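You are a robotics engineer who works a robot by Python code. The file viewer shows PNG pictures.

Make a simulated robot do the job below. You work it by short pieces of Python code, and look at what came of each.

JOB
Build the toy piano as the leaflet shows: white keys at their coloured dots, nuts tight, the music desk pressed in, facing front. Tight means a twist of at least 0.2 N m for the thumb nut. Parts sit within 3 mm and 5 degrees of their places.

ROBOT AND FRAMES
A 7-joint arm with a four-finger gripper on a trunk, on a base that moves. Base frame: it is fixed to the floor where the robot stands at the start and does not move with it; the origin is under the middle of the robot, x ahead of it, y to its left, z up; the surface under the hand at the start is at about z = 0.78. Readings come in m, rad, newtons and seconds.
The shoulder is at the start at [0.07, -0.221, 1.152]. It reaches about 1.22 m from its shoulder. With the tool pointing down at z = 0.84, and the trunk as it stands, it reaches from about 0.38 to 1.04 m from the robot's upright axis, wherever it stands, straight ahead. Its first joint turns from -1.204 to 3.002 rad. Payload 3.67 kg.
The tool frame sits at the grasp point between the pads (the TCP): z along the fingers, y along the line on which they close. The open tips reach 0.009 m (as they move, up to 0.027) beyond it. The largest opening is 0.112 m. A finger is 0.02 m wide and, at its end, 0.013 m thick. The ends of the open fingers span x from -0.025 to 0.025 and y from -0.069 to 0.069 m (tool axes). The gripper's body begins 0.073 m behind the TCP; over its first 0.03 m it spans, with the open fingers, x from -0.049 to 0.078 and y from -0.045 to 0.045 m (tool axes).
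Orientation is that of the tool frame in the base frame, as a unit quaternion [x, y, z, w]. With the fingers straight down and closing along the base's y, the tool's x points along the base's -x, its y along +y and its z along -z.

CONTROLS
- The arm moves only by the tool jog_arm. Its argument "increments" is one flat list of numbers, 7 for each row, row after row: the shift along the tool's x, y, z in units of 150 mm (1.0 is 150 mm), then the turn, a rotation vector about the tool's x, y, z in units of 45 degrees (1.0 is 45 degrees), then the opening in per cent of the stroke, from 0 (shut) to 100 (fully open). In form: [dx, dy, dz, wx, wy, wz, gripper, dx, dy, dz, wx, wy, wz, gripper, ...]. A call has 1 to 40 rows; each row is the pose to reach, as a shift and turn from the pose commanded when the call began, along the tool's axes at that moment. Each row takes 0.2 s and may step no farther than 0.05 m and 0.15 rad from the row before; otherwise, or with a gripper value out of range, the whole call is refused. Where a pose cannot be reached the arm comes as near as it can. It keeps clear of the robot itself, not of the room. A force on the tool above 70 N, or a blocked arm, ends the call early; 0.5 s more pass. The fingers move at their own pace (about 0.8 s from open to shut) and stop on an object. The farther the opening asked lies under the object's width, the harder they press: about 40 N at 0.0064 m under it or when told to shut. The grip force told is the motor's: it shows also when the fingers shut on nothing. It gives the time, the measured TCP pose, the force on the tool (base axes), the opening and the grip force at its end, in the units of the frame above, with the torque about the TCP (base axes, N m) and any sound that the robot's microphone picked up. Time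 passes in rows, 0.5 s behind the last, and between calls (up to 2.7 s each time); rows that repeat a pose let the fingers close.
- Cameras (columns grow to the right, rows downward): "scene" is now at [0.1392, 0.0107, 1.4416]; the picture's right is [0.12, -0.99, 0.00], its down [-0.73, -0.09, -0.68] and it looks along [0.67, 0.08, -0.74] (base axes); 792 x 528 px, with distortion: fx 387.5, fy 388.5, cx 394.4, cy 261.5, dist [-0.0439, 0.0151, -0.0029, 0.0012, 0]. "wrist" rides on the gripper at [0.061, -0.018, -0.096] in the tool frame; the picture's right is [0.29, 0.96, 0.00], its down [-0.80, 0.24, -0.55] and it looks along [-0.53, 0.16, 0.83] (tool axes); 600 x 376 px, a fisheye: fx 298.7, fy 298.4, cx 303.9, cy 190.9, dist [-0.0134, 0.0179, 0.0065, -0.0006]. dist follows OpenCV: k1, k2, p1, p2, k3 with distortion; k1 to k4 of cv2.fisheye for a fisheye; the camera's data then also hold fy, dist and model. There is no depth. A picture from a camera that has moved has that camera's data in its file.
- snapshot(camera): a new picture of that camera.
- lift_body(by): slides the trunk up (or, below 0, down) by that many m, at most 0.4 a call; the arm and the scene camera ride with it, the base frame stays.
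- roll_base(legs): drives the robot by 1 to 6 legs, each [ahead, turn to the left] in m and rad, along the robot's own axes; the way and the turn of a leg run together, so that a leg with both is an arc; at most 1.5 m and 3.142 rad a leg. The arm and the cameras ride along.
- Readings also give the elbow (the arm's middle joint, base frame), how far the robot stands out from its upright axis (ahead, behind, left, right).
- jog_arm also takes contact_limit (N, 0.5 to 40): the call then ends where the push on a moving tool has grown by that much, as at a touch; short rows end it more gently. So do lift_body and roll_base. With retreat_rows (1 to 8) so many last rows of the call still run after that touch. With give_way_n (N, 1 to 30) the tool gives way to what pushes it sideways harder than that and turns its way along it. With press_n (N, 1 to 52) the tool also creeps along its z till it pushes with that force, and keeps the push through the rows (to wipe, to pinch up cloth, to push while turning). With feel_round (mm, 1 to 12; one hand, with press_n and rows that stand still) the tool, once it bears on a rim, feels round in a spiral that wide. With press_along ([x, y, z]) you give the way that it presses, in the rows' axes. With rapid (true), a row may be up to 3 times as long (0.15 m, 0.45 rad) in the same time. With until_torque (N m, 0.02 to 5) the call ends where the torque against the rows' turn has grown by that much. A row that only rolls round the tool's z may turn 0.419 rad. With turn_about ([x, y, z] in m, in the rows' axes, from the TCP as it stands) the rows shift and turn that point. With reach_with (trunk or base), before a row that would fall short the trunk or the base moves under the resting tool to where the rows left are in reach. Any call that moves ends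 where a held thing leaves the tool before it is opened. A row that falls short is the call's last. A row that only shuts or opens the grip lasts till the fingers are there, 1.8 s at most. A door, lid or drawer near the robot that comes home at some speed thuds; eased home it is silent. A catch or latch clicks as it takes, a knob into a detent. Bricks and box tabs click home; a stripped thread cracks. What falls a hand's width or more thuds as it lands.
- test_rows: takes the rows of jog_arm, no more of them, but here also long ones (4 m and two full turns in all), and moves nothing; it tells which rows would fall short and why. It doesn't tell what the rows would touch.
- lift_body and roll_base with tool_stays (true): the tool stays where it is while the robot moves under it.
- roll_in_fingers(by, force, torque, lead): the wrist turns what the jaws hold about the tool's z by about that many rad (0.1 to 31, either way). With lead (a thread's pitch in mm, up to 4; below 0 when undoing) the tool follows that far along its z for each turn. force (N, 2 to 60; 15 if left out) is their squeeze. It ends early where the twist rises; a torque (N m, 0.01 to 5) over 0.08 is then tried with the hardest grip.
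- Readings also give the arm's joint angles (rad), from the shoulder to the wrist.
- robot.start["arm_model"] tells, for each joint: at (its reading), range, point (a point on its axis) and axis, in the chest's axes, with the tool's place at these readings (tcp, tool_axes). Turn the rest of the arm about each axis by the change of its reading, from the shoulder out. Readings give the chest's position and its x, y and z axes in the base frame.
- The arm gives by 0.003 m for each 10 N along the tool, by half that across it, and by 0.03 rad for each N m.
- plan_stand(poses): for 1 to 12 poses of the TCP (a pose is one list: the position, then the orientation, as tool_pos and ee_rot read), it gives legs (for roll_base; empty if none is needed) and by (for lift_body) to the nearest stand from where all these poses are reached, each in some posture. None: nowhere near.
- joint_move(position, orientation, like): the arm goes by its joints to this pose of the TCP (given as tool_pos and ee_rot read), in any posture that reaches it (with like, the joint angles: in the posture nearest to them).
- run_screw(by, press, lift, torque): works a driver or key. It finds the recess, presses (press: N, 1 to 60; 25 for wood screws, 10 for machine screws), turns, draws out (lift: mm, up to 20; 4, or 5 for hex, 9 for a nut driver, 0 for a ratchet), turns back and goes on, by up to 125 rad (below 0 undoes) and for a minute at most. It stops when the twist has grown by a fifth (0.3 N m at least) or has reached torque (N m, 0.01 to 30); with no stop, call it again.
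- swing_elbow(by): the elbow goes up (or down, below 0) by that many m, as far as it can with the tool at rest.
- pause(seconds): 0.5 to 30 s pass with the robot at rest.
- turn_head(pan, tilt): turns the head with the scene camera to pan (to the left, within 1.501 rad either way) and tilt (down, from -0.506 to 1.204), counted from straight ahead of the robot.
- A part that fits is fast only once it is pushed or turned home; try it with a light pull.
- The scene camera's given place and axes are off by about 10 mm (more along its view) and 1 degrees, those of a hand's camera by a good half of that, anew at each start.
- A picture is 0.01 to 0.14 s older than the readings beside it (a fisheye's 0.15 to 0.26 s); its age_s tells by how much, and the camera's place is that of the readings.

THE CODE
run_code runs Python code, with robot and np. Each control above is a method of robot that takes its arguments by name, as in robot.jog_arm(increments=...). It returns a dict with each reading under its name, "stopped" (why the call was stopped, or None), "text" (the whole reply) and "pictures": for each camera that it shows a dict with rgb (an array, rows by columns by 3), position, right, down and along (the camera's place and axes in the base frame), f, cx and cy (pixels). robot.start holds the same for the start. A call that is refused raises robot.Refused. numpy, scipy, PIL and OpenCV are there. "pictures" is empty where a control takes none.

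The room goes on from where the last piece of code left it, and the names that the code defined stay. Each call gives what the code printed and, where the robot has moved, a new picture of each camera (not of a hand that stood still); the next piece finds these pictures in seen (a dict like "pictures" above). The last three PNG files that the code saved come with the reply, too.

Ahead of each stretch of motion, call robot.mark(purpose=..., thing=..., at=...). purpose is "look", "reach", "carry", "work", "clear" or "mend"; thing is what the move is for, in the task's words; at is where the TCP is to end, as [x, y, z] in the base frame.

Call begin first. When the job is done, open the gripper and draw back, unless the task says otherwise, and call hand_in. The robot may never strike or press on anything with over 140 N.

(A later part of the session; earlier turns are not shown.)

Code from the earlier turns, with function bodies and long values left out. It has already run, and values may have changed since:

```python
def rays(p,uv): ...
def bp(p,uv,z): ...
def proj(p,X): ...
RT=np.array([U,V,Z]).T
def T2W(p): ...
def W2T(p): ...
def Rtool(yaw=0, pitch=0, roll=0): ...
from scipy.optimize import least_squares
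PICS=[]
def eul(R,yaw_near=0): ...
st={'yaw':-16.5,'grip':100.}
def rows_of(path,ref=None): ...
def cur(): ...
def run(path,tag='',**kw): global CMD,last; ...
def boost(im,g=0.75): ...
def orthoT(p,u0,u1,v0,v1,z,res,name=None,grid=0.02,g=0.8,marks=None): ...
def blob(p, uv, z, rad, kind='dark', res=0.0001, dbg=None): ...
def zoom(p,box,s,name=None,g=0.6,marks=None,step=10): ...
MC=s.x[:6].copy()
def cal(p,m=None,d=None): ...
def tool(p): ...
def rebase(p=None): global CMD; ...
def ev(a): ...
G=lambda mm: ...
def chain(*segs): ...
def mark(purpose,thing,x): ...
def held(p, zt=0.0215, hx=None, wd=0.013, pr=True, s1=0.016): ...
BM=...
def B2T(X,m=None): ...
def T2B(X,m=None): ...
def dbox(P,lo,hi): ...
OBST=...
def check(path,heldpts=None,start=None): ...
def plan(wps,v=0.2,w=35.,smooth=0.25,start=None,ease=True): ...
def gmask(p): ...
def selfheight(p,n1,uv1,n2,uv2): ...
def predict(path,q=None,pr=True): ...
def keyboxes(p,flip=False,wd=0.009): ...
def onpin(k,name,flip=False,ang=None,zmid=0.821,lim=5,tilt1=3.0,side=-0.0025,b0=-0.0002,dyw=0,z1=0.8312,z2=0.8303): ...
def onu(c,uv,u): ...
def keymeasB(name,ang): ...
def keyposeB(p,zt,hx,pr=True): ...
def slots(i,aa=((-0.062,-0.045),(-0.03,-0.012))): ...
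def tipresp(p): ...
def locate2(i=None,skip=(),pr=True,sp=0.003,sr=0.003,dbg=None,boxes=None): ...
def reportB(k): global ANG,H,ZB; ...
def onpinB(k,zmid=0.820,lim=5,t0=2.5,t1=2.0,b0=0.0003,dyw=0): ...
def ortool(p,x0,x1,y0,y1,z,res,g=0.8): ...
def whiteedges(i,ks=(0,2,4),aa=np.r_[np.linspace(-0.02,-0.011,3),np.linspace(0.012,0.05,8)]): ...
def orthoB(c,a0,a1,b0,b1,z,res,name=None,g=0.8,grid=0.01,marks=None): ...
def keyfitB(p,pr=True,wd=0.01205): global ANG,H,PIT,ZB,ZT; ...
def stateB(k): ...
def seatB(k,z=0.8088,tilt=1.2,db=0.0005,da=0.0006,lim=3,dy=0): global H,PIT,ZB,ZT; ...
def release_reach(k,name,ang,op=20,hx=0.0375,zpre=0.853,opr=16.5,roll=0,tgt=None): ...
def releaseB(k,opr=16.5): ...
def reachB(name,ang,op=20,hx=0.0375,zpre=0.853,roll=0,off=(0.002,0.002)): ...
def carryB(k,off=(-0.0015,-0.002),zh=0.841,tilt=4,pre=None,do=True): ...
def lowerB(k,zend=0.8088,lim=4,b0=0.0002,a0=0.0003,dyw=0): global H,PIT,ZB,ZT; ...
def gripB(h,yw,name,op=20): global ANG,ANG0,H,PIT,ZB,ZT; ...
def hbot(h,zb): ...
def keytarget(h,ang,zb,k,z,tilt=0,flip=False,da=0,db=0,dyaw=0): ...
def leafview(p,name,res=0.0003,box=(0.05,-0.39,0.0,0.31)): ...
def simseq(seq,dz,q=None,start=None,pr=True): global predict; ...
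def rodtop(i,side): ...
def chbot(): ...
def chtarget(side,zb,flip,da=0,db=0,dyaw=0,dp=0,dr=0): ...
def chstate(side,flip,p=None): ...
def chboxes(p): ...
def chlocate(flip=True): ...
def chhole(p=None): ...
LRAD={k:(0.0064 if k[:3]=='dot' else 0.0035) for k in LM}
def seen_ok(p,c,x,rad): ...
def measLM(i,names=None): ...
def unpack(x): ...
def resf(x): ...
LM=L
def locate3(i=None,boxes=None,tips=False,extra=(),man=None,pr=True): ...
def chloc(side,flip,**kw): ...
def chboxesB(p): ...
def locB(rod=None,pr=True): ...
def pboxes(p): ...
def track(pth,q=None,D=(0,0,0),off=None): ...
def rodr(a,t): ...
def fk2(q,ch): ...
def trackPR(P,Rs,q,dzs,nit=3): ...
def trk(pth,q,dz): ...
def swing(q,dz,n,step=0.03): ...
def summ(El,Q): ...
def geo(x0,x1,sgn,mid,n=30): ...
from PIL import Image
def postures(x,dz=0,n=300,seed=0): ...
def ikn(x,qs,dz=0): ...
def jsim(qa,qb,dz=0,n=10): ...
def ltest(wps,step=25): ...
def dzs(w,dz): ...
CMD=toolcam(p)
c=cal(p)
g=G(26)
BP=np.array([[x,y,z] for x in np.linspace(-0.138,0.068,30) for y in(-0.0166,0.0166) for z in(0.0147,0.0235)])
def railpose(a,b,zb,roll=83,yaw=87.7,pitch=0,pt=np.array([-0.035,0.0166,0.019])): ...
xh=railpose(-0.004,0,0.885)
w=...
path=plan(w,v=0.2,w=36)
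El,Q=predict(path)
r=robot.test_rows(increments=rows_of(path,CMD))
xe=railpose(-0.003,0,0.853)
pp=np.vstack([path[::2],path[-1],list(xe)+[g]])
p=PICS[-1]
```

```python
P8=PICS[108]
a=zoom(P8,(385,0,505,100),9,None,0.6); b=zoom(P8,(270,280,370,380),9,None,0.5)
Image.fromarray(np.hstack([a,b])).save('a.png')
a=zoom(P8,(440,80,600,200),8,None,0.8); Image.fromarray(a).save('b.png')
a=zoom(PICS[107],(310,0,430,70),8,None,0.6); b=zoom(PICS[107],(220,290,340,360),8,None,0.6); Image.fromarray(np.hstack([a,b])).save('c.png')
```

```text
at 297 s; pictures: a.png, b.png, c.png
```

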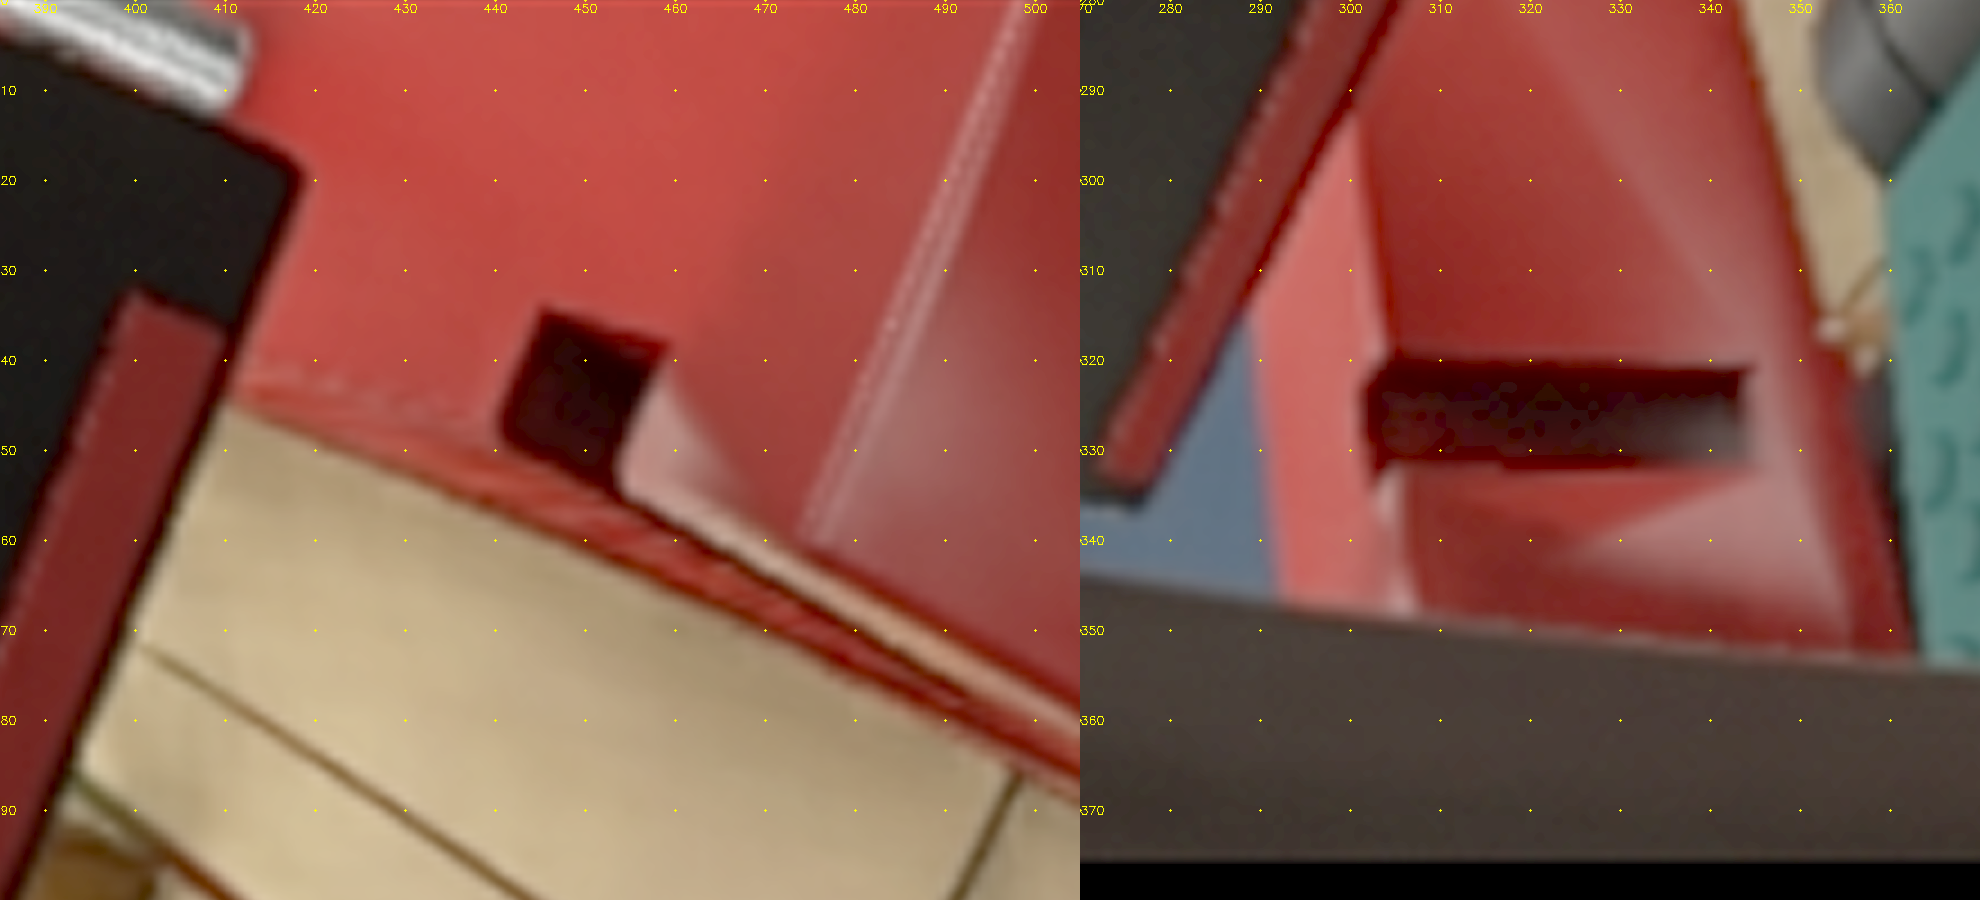

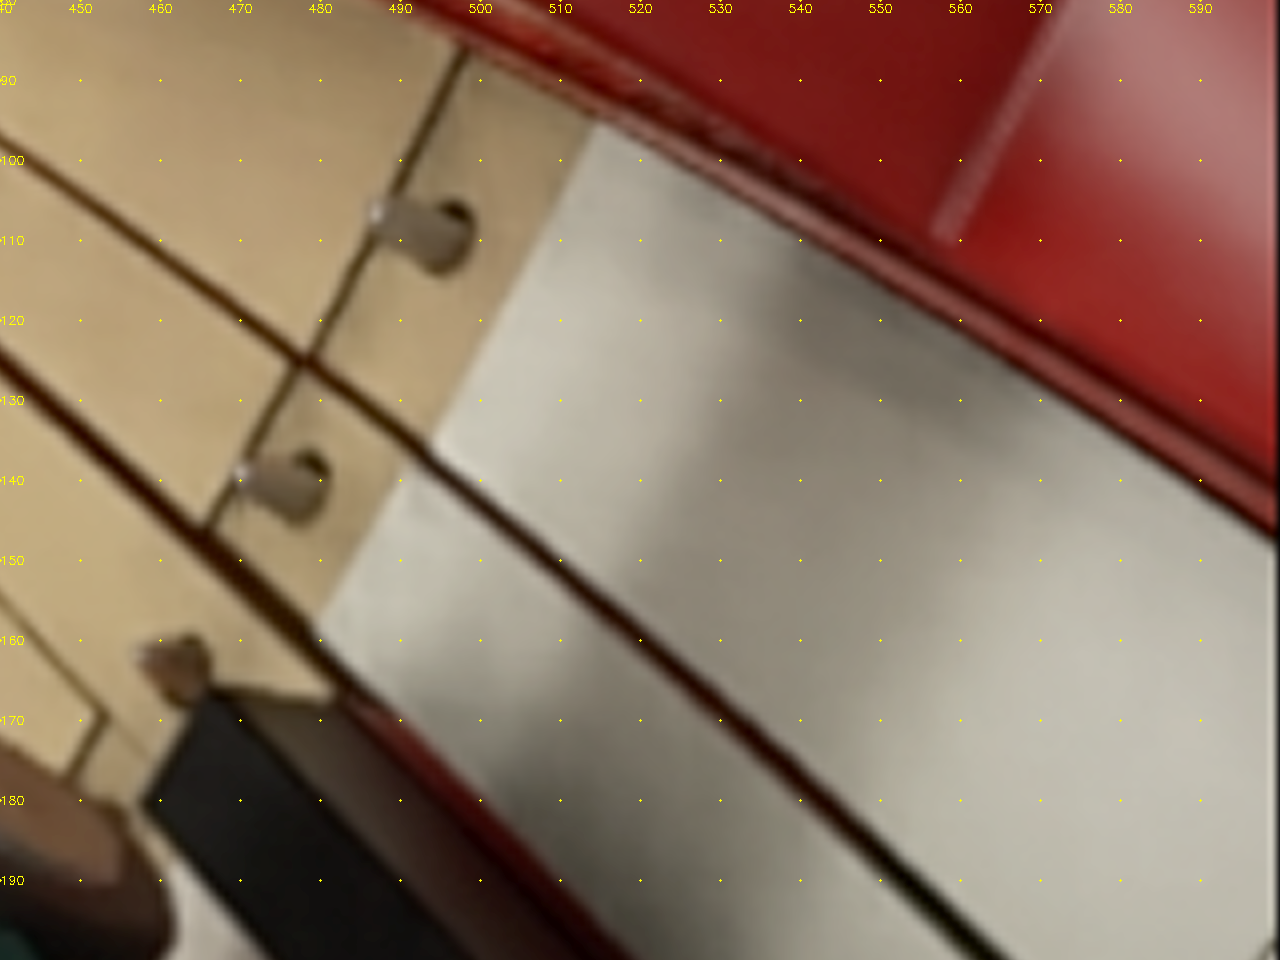

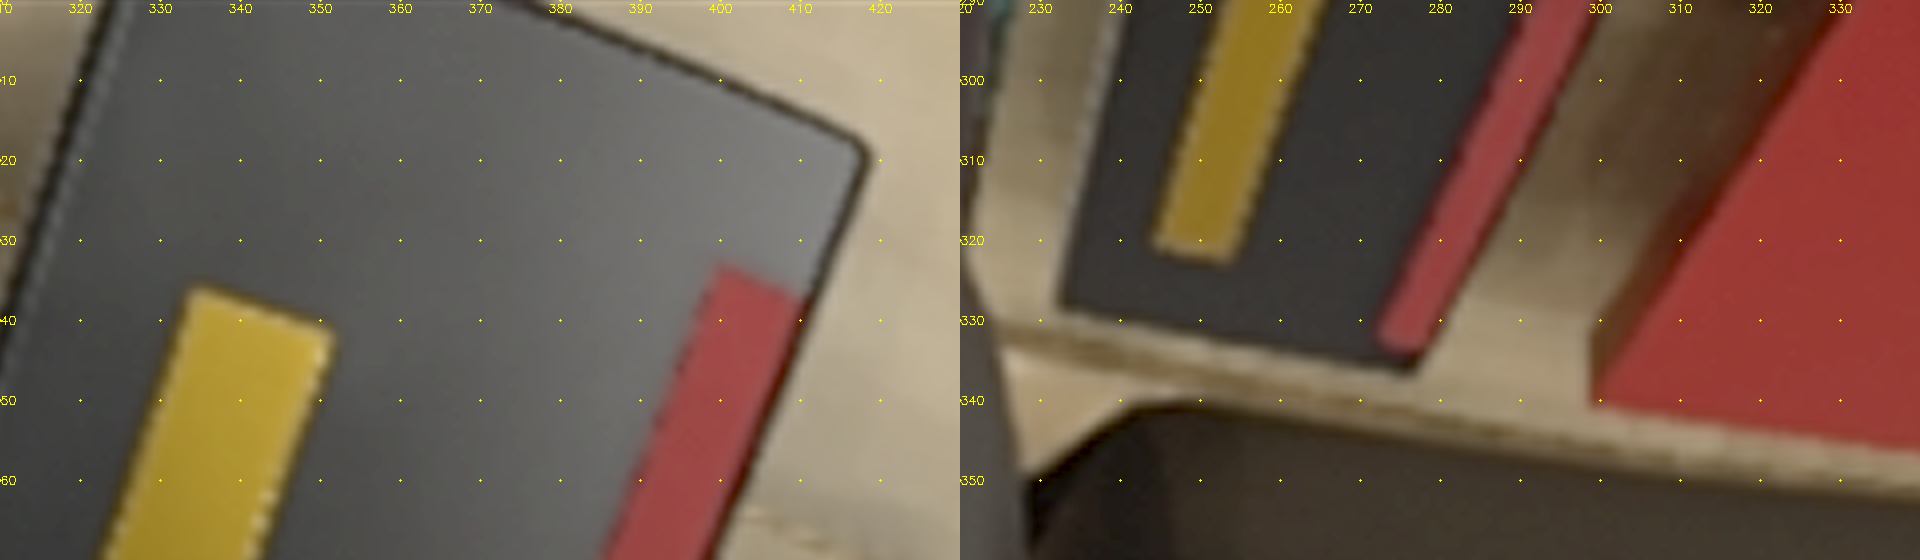

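```python
zc=0.8645; sa0,sa1=-0.0083,0.0026
def slotfit(p,man,dots=('dot5','dot6'),pins={},pr=True,d0=None):
    F={'Rbo':(sa1,-0.105,zc),'Rfo':(sa0,-0.105,zc),'Rbi':(sa1,-0.098,zc),'Rfi':(sa0,-0.098,zc),'Lbo':(sa1,0.105,zc),'Lfo':(sa0,0.105,zc),'Lbi':(sa1,0.098,zc),'Lfi':(sa0,0.098,zc),'Lbb':(sa1,0.098,0.832),'Lfb':(sa0,0.098,0.832)}
    X=[B2T(F[k]) for k in man]; uv=[man[k] for k in man]; sg=[0.7]*len(X); nm=list(man)
    for k,v in pins.items(): X.append(B2T([0,BM[k],BM['zp']])); uv.append(v); sg.append(0.7); nm.append(k)
    def solve():
        Xw=T2W(np.array(X)); U=np.array(uv); S=np.array(sg)[:,None]
        f=lambda d:np.r_[((proj(cal(p,MC,d),Xw)-U)/S).ravel(),d[:3]/0.006,d[3:]/0.004]
        p['d']=least_squares(f,np.zeros(6),x_scale=1e-3,loss='soft_l1').x; return proj(cal(p),Xw)-U
    e=solve(); c=cal(p)
    for n in dots:
        q,dd=blob(c,proj(c,T2W(LM[n]))[0],LM[n][2],LRAD[n])
        if q is not None: X.append(LM[n]); uv.append(q); sg.append(1.0); nm.append(n); print(n,q,dd)
    e=solve(); t,R=tool(p)
    if pr: print({n:e_.round(1).tolist() for n,e_ in zip(nm,e)},'\n true',W2T(t).round(4),eul(R,st['yaw']).round(2),'d',(W2T(p['d'][:3])*1e3).round(1),np.degrees(W2T(p['d'][3:])).round(2))
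slotfit(P8,{'Rbo':(445.2,33.8),'Rfo':(460,38),'Rbi':(440.3,48.3),'Rfi':(454,53.5),'Lbi':(305,319.8),'Lfi':(305.5,331.3),'Lfo':(302.5,334.3),'Lbo':(301,322.5),'Lbb':(345,320.8),'Lfb':(346,332)},pins={'p12':(487,106.8),'p11':(470,139.3),'p10':(458,162)})
c=cal(P8); print('cam B',T2B(W2T(c['position'])).round(4))
print(T2B(W2T(bp(c,[(445.2,33.8),(460,38),(440.3,48.3),(454,53.5),(305,319.8),(305.5,331.3),(302.5,334.3),(301,322.5)],zc))).round(4))
# board in tool frame
q=held(PICS[107]); P7=PICS[107]; t7,R7=tool(P7); c7=cal(P7)
for z in(0.801,0.802,0.803,0.804):
    Xw=bp(c7,[(419.2,18.5),(277,337.3),(232,328.5),(333.6,35.6),(352.2,41),(244,321.3),(253.7,323)],z); Xt=(Xw-t7)@R7
    print(z,(Xt*1e3).round(1).tolist(),'L',np.linalg.norm(Xt[0]-Xt[1]).round(4),'W',np.linalg.norm(Xt[2]-Xt[1]).round(4))
```

```text
dot5 [537.2343 321.1385] 0.01591951
dot6 [590.3487 271.9002] 0.0163258
{'Rbo': [0.6, -0.2], 'Rfo': [0.3, -0.2], 'Rbi': [-0.4, -0.0], 'Rfi': [-0.2, 0.1], 'Lbi': [-1.0, -0.7], 'Lfi': [0.2, 0.2], 'Lfo': [0.5, 1.3], 'Lbo': [0.4, 0.9], 'Lbb': [-1.8, -0.6], 'Lfb': [-0.1, -0.0], 'p12': [0.2, -0.2], 'p11': [0.2, 0.3], 'p10': [-0.4, 0.5], 'dot5': [2.4, -2.8], 'dot6': [-5.6, 0.2]} 
 true [ 0.6505 -0.2497  0.9037] [87.79 -0.14 82.96] d [-1.1 -3.9  1.2] [ 0.13 -0.16  0.17]
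cam B [-0.11   -0.0911  0.9352]
[[ 0.003  -0.1048  0.8645]
 [-0.0081 -0.1049  0.8645]
 [ 0.0023 -0.0981  0.8645]
 [-0.0084 -0.0981  0.8645]
 [ 0.0009  0.0961  0.8645]
 [-0.0079  0.0984  0.8645]
 [-0.0068  0.1057  0.8645]
 [ 0.0038  0.1056  0.8645]]
0.801 [[68.1, 17.7, 17.1], [-141.9, 17.2, 15.8], [-141.3, -16.1, 15.8], [50.9, -8.9, 17.0], [51.1, -2.2, 17.0], [-127.3, -9.2, 15.9], [-127.0, -2.5, 15.9]] L 0.21 W 0.0333
0.802 [[68.0, 17.3, 16.1], [-140.1, 16.9, 14.8], [-139.5, -16.1, 14.8], [50.9, -9.1, 16.0], [51.2, -2.4, 16.0], [-125.6, -9.3, 14.9], [-125.3, -2.6, 14.9]] L 0.2081 W 0.033
0.803 [[67.9, 17.0, 15.1], [-138.2, 16.5, 13.8], [-137.7, -16.2, 13.8], [50.9, -9.2, 15.0], [51.2, -2.5, 15.0], [-123.9, -9.4, 13.9], [-123.6, -2.8, 13.9]] L 0.2061 W 0.0327
0.804 [[67.8, 16.6, 14.1], [-136.4, 16.2, 12.8], [-135.8, -16.2, 12.8], [51.0, -9.3, 14.0], [51.2, -2.7, 14.0], [-122.2, -9.5, 12.9], [-121.9, -3.0, 12.9]] L 0.2041 W 0.0324
at 297 s; pictures: none, as the robot has not moved
```

```python
man8={'Rbo':(445.2,33.8),'Rfo':(460,38),'Rbi':(440.3,48.3),'Rfi':(454,53.5),'Lbi':(305,319.8),'Lfi':(305.5,331.3),'Lfo':(302.5,334.3),'Lbo':(301,322.5),'Lbb':(345,320.8),'Lfb':(346,332)}
slotfit(P8,man8,dots=(),pins={'p12':(487,106.8),'p11':(470,139.3),'p10':(458,162)})
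print(proj(cal(P8),T2W([LM['dot5'],LM['dot6']])).round(1))
Xw=bp(c7,[(419.2,18.5),(277,337.3)],0.8023); RC=(Xw-t7)@R7; TB=0.009
RC=np.vstack([RC,RC+[0,0,TB]])   # near-front, far-front, near-back, far-back bottom corners
def railstate(x=None,p=None):
    if x is None: t,R=tool(PICS[-1] if p is None else p)
    else: t,R=T2W(x[:3]),Rtool(*x[3:6])
    B=T2B(W2T(RC@R.T+t)); print('Rfront',(B[0]*1e3).round(1),'Rback',(B[2]*1e3).round(1),'| Lfront',(B[1]*1e3).round(1),'Lback',(B[3]*1e3).round(1)); return B
railstate(p=P8); print(RC)
# thickness of the rail from the picture at its free end
a=zoom(PICS[106],(265,140,365,200),12,'a.png',0.45)
```

```text
{'Rbo': [0.7, -0.0], 'Rfo': [0.3, -0.1], 'Rbi': [-0.4, 0.0], 'Rfi': [-0.2, 0.1], 'Lbi': [-0.9, -0.8], 'Lfi': [0.3, 0.1], 'Lfo': [0.6, 1.2], 'Lbo': [0.5, 0.9], 'Lbb': [-1.7, -0.7], 'Lfb': [0.0, -0.1], 'p12': [-0.1, -0.4], 'p11': [0.0, 0.0], 'p10': [-0.4, 0.2]} 
 true [ 0.6501 -0.2495  0.9041] [87.61 -0.26 82.93] d [-1.5 -3.7  1.6] [ 0.01 -0.11 -0.01]
[[539.8 316.8]
 [584.6 270.4]]
Rfront [ -10.6 -103.9  885.4] Rback [  -1.6 -103.9  884.2] | Lfront [-11.5 103.6 885.1] Lback [ -2.6 103.6 883.9]
[[ 0.068   0.0172  0.0158]
 [-0.1395  0.0168  0.0145]
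 [ 0.068   0.0172  0.0248]
 [-0.1395  0.0168  0.0235]]
at 297 s; pictures: a.png
```

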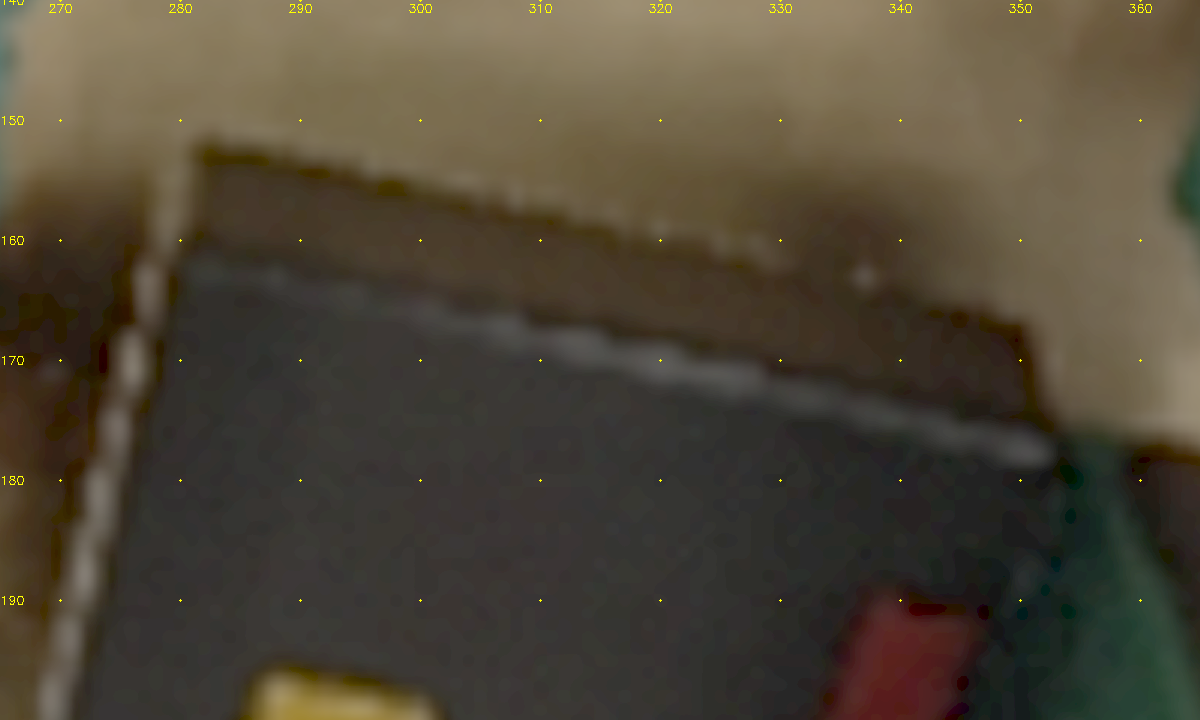

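```python
TB=0.010; RC[2:,2]=RC[:2,2]+TB; rebase(P8)
def railtarget(aR,aL,b,zR,zL,roll):
    # a and z of the back bottom corners, b of the middle
    def f(y):
        B=T2B(W2T(RC@Rtool(y[3],y[4],roll).T+T2W(y[:3]))); return np.array([B[2,0]-aR,B[3,0]-aL,B[2:,1].mean()-b,B[2,2]-zR,B[3,2]-zL])*1e3
    y=least_squares(f,cur()[:5],x_scale=[1e-3,1e-3,1e-3,1,1]).x; return np.r_[y,roll]
x=railtarget(0.0015,0.0015,0,0.8665,0.8665,83); print(x.round(4)); railstate(x)
x1=x.copy(); x1[2]+=0.008
path=plan([list(x1)+[g],list(x)+[g,0.015]],v=0.03,smooth=0.15); check(path,BP); mark('carry','front rail',x); run(path,'rail low')
p=PICS[-1]; p['d']=P8['d'].copy(); railstate(p=p)
a=zoom(p,(385,0,505,100),9,None,0.6); b=zoom(p,(250,280,350,380),9,None,0.5); Image.fromarray(np.hstack([a,b])).save('a.png')
a=zoom(p,(420,80,600,220),7,'b.png',0.8)
```

```text
[ 0.6525 -0.2493  0.8866 87.3482 -0.1741 83.    ]
Rfront [  -8.4 -103.7  867.7] Rback [   1.5 -103.7  866.5] | Lfront [ -8.4 103.8 867.7] Lback [  1.5 103.7 866.5]
rows 6 clearance mm: {'hand-cheekR': (18, 6.0), 'hand-keys': (22, 6.0), 'held-cheekR': (2, 6.0), 'held-cheekL': (2, 6.0), 'held-keys': (34, 6.0)}
stopped: None | t 298.0 | T [ 0.6566 -0.25    0.8843] | F [-0.8, 0.5, -0.1] M [0.04, 0.0, 0.08] | w 0.0333 38.8
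  q [1.386, -0.232, -0.387, 2.169, 0.55, 1.95, -0.885] elbowT [0.641 0.031 1.256] []
  # 109 cam-derived T [ 0.6557 -0.2469  0.8845] [87.63 -0.22 82.9 ] | minus cmd mm [ 3.1  2.5 -2.1] read-cmd [ 4.1 -0.7 -2.3]
Rfront [  -6.4 -104.8  867.3] Rback [   3.5 -104.8  866.1] | Lfront [ -7.4 102.7 867.2] Lback [  2.5 102.6 866. ]
at 298 s; pictures: scene, wrist, a.png, b.png
```

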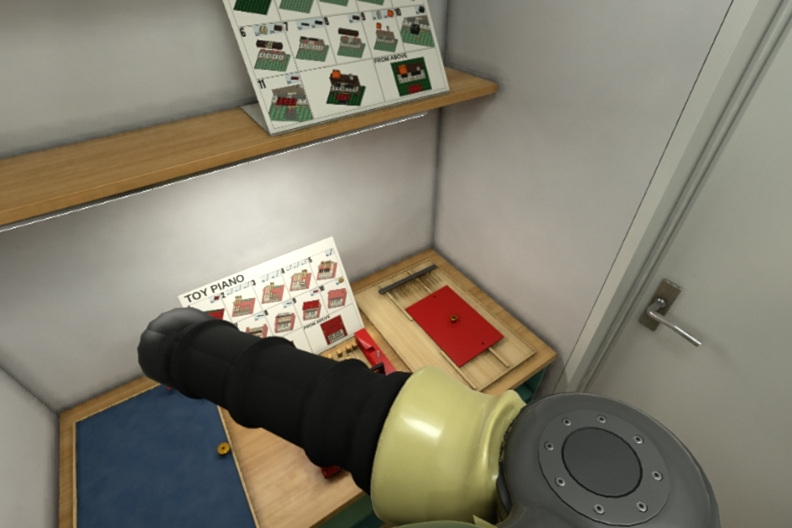

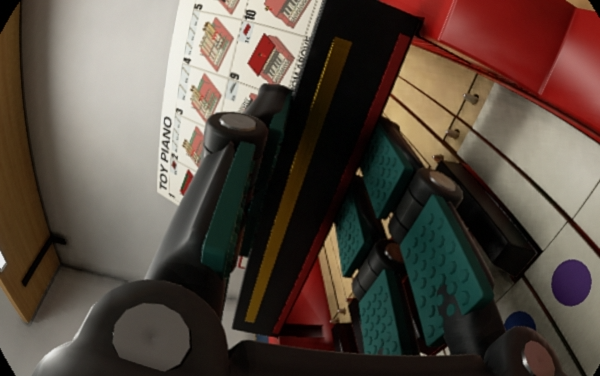

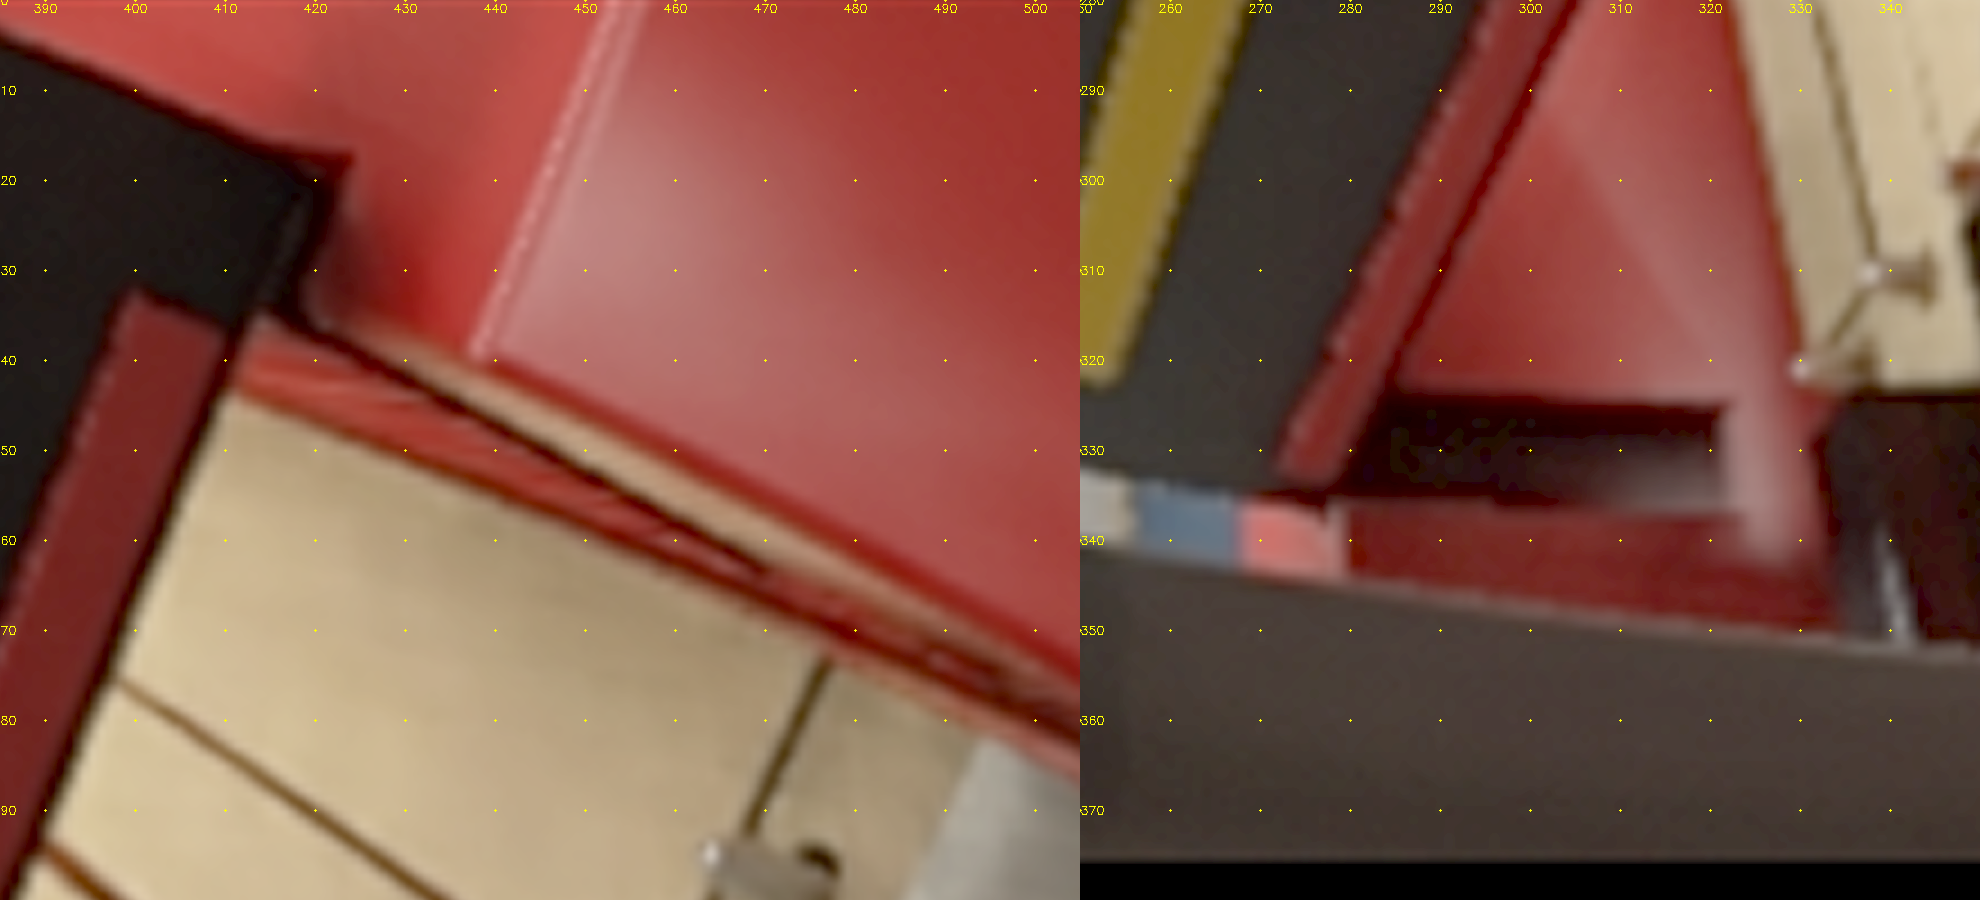

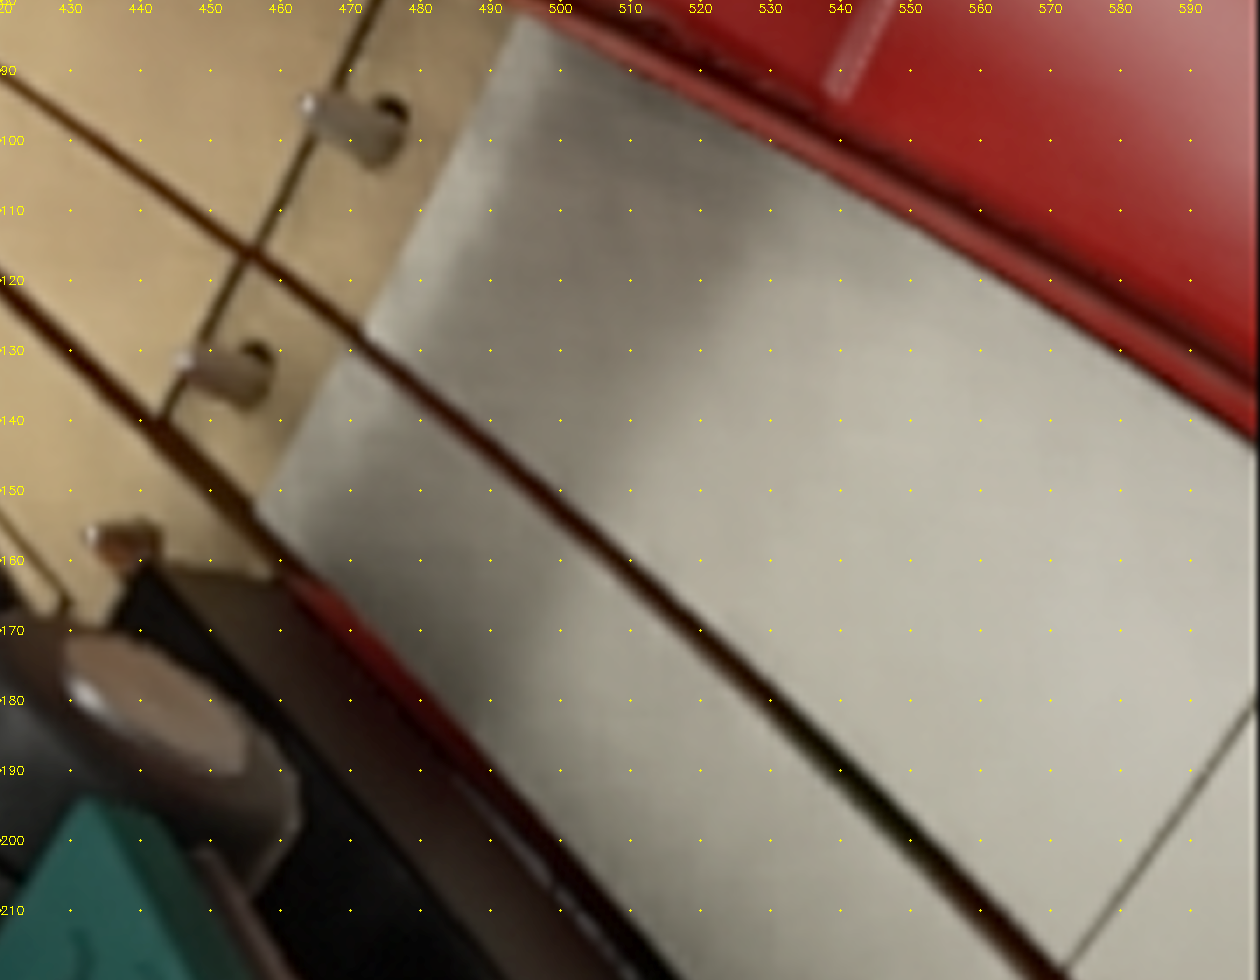

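```python
P9=PICS[109]
slotfit(P9,{'Rfo':(424.7,17),'Rfi':(417.7,34.8),'Lfi':(279,335.3),'Lbb':(322.5,324.7),'Lfb':(323.5,337.3)},dots=(),pins={'p12':(464,94.8),'p11':(446.5,131.5),'p10':(433,156.3),'p1':(337.8,310.2),'p0':(330,321)})
railstate(p=P9); c=cal(P9); print(proj(c,T2W([LM['dot5'],LM['dot6']])).round(1)); print('cmd',cur().round(4))
print('front-outer corner of right slot',T2B(W2T(bp(c,[(424.7,17)],zc))).round(4))
for uv in [(290,323.3),(320,324.7),(285,335.3),(320,337)]:
    d=rays(c,[uv])[0]; o=T2B(W2T(c['position'])); e=T2B(W2T(c['position']+d))-o; print(uv,(o+e*(0.098-o[1])/e[1]).round(4))
```

```text
{'Rfo': [0.1, -0.2], 'Rfi': [0.3, -0.4], 'Lfi': [1.0, -0.1], 'Lbb': [-1.7, -0.5], 'Lfb': [-0.5, -0.7], 'p12': [-0.2, 0.1], 'p11': [-0.5, 0.1], 'p10': [-0.1, 0.6], 'p1': [0.2, 1.0], 'p0': [0.8, 0.2]} 
 true [ 0.6542 -0.2495  0.8842] [87.56 -0.19 82.92] d [-1.4 -2.6 -0.3] [ 0.03 -0.02 -0.08]
Rfront [  -6.5 -103.8  865.4] Rback [   3.4 -103.8  864.1] | Lfront [ -7.2 103.7 865.3] Lback [  2.7 103.7 864.1]
[[519.2 332. ]
 [571.3 280.6]]
cmd [ 0.6525 -0.2493  0.8866 87.3482 -0.1741 83.     23.1729]
front-outer corner of right slot [[-0.0083 -0.1049  0.8645]]
(290, 323.3) [0.0023 0.098  0.8562]
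(320, 324.7) [0.0021 0.098  0.8328]
(285, 335.3) [-0.0082  0.098   0.8608]
(320, 337) [-0.0087  0.098   0.8345]
at 298 s; pictures: none, as the robot has not moved
```

```python
rebase(P9)
xa=railtarget(0.0015,0.0013,0,0.8643,0.8643,83); xb=railtarget(0.0015,0.0013,0,0.8625,0.8625,83); xc=railtarget(0.0018,0.0015,0,0.8585,0.8585,84); xd=railtarget(0.0017,0.0014,0,0.8555,0.8555,85)
path=np.array([list(x)+[g] for x in(xa,xa,xb,(xb+xc)/2,xc,(xc+xd)/2,xd)]); check(path,BP); mark('carry','front rail',xd); run(path,'rail in',contact_limit=3)
def railzoom():
    p=PICS[-1]; a=zoom(p,(385,0,505,110),8,None,0.6); b=zoom(p,(250,270,350,380),8,None,0.5); Image.fromarray(np.hstack([a,b])).save('a.png'); zoom(p,(410,80,600,220),7,'b.png',0.8)
p=PICS[-1]; p['d']=P9['d'].copy(); railstate(p=p); railzoom()
```

```text
rows 7 clearance mm: {'hand-cheekR': (4, 7.0), 'hand-keys': (9, 7.0), 'held-rodL': (39, 0.0), 'held-rodR': (40, 0.0), 'held-cheekR': (-6, 7.0), 'held-cheekL': (-4, 5.0), 'held-keys': (23, 7.0)}
stopped: stopped in row 5: the force on the tool changed by as much as was asked; the commanded pose now lies on the row's line, as far along as the tool got | t 299.4 | T [ 0.6544 -0.2471  0.8831] | F [0.6, 0.3, 0.2] M [-0.05, 0.02, 0.01] | w 0.0333 38.9
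  q [1.382, -0.23, -0.382, 2.166, 0.56, 1.955, -0.885] elbowT [0.64  0.028 1.254] []
time_s: 299.4
tool_pos: [0.6976, -0.0511, 0.8831]
ee_rot: [0.59, -0.46, 0.411, -0.521]
force: [0.6, 0.3, 0.2]
moment: [-0.05, 0.02, 0.01]
gripper_width: 0.0333
gripper_force: 38.9
joint angles: [1.382, -0.23, -0.382, 2.166, 0.56, 1.955, -0.885]
elbow: [0.6057, 0.2085, 1.2541]
joints allow a turn about the tool's z of: [3.84, -2.269]
trunk travel left (down, up): [-0.831, 0.009]
robot x, y, heading: [0.0612, 0.0179, 0.54]
stands out: [0.659, 0.28, 0.3, 0.437]
chest position: [0.0642, 0.0177, 1.3826]
chest axes: [[0.856, 0.5169, -0.0002], [-0.5169, 0.856, 0.0003], [0.0004, -0.0002, 1.0]]
head pan, tilt: [-0.852, 0.7]
stopped in row 5: the force on the tool changed by as much as was asked; the commanded pose now lies on the row's line, as far along as the tool got
  # 110 cam-derived T [ 0.6539 -0.2466  0.883 ] [87.4  -0.21 83.22] | minus cmd mm [0. 0. 0.] read-cmd [ 0.4 -0.5  0.1]
Rfront [  -8.4 -103.6  864. ] Rback [   1.6 -103.7  862.8] | Lfront [ -8.3 103.9 863.9] Lback [  1.6 103.8 862.8]
at 299 s; pictures: scene, wrist, a.png, b.png
```

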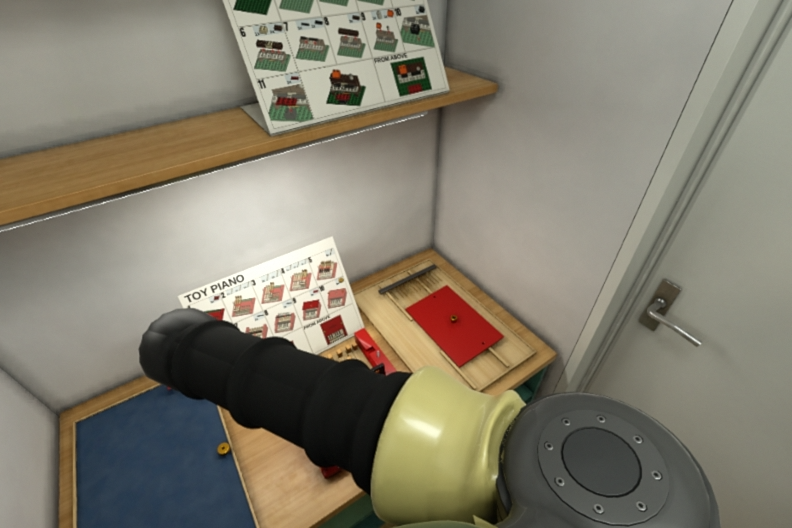

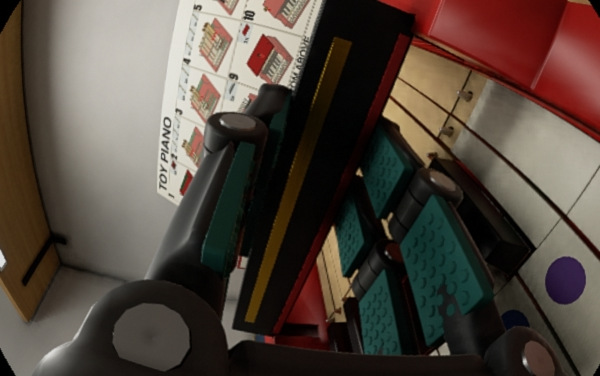

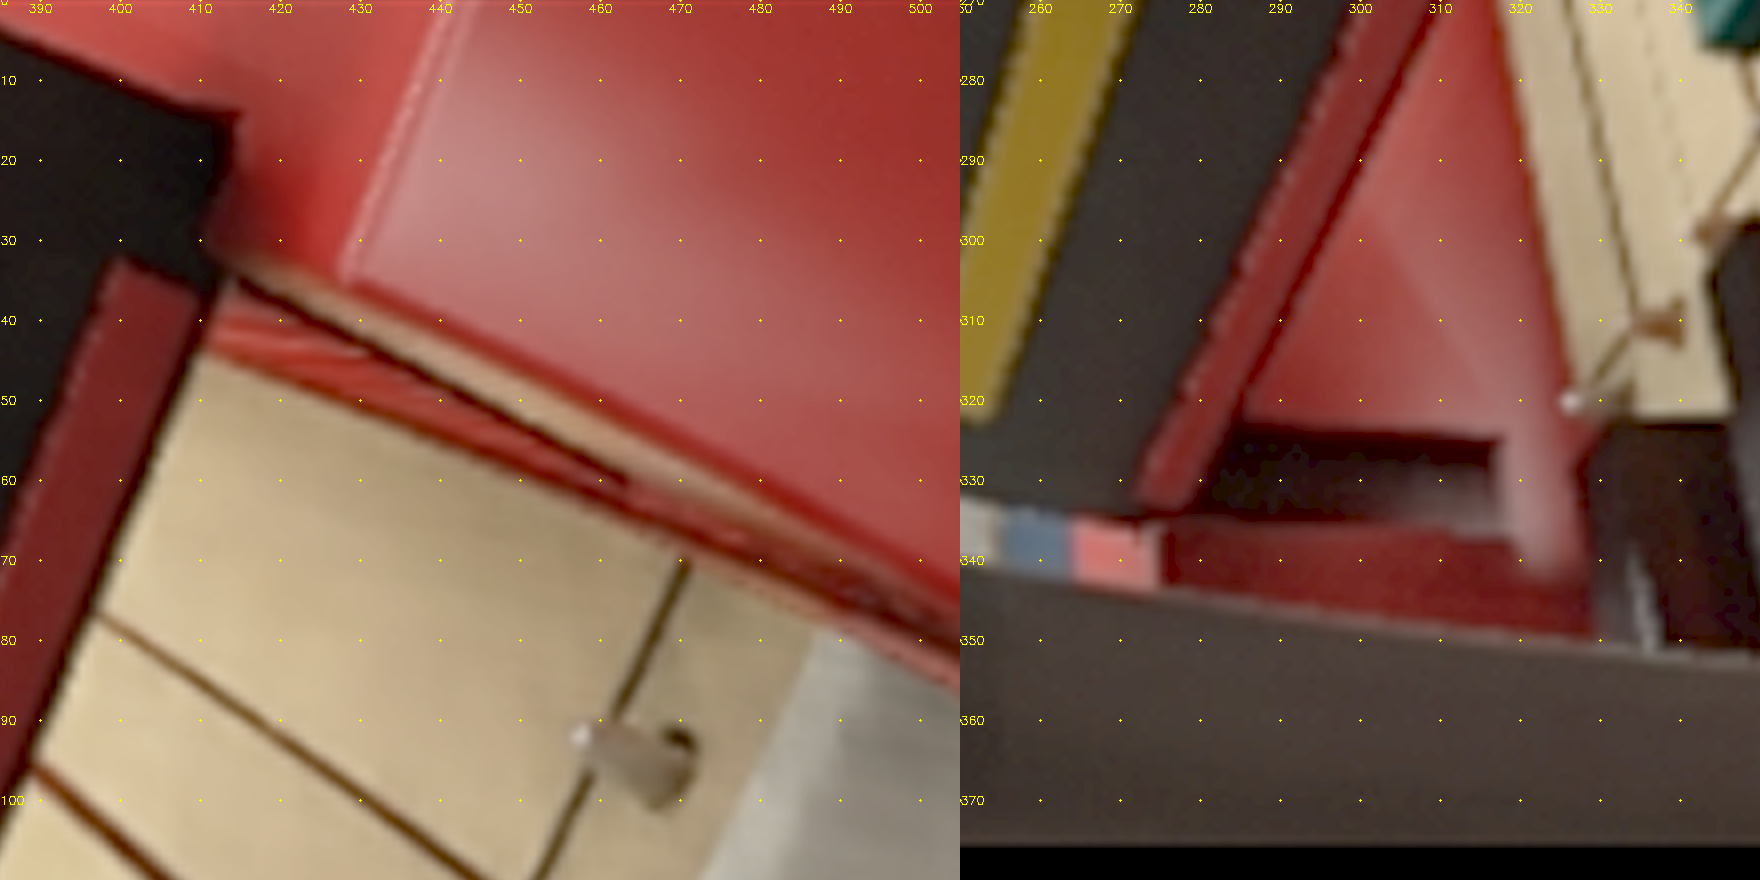

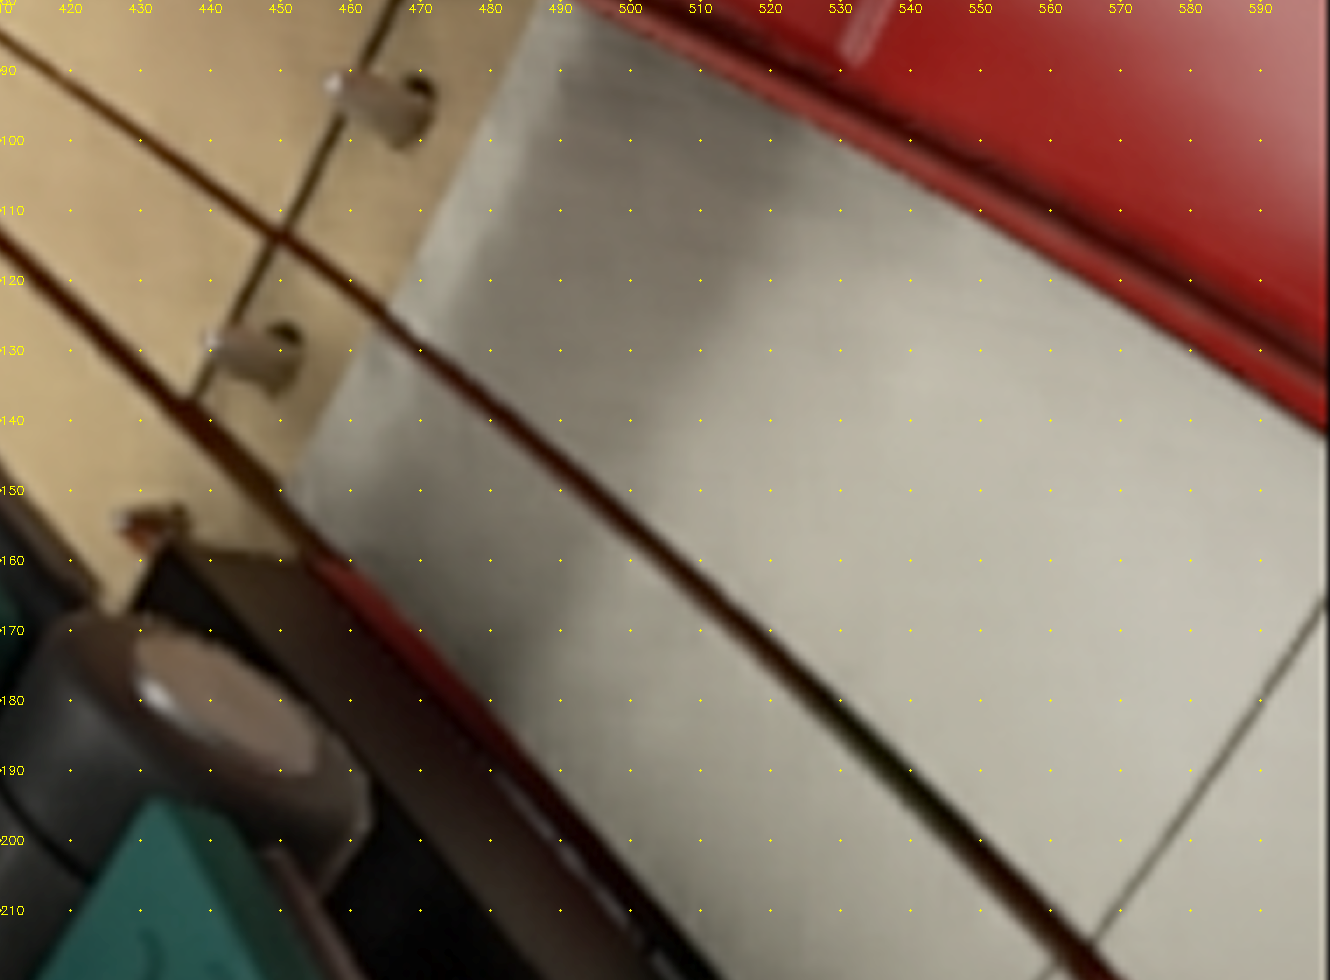

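```python
P10=PICS[110]
slotfit(P10,{'Rfo':(415.5,13.7),'Lfi':(275,334.5),'Lbb':(318.3,324.5),'Lfb':(319,337)},dots=(),pins={'p12':(457.6,92),'p11':(440,128.8),'p10':(427,154.3),'p0':(326.3,320)})
railstate(p=P10); c=cal(P10); print(proj(c,T2W([LM['dot5'],LM['dot6']])).round(1))
q=zoom(P10,(225,290,300,350),12,None,0.5); q9=zoom(P8,(225,290,300,350),12,None,0.5); Image.fromarray(np.hstack([q9,q])).save('a.png')
```

```text
{'Rfo': [0.2, -0.5], 'Lfi': [0.6, 0.0], 'Lbb': [-1.4, -0.6], 'Lfb': [-0.1, -0.7], 'p12': [-0.1, -0.0], 'p11': [-0.1, 0.3], 'p10': [-0.0, 0.4], 'p0': [0.5, 0.9]} 
 true [ 0.6531 -0.2495  0.881 ] [87.28 -0.21 83.23] d [-0.9 -2.9 -2. ] [ 0.   -0.01 -0.12]
Rfront [  -7.8 -103.8  862.3] Rback [   2.1 -103.9  861.1] | Lfront [ -7.6 103.6 862.1] Lback [  2.3 103.6 861. ]
[[513.1 331. ]
 [565.6 277.9]]
at 299 s; pictures: a.png
```

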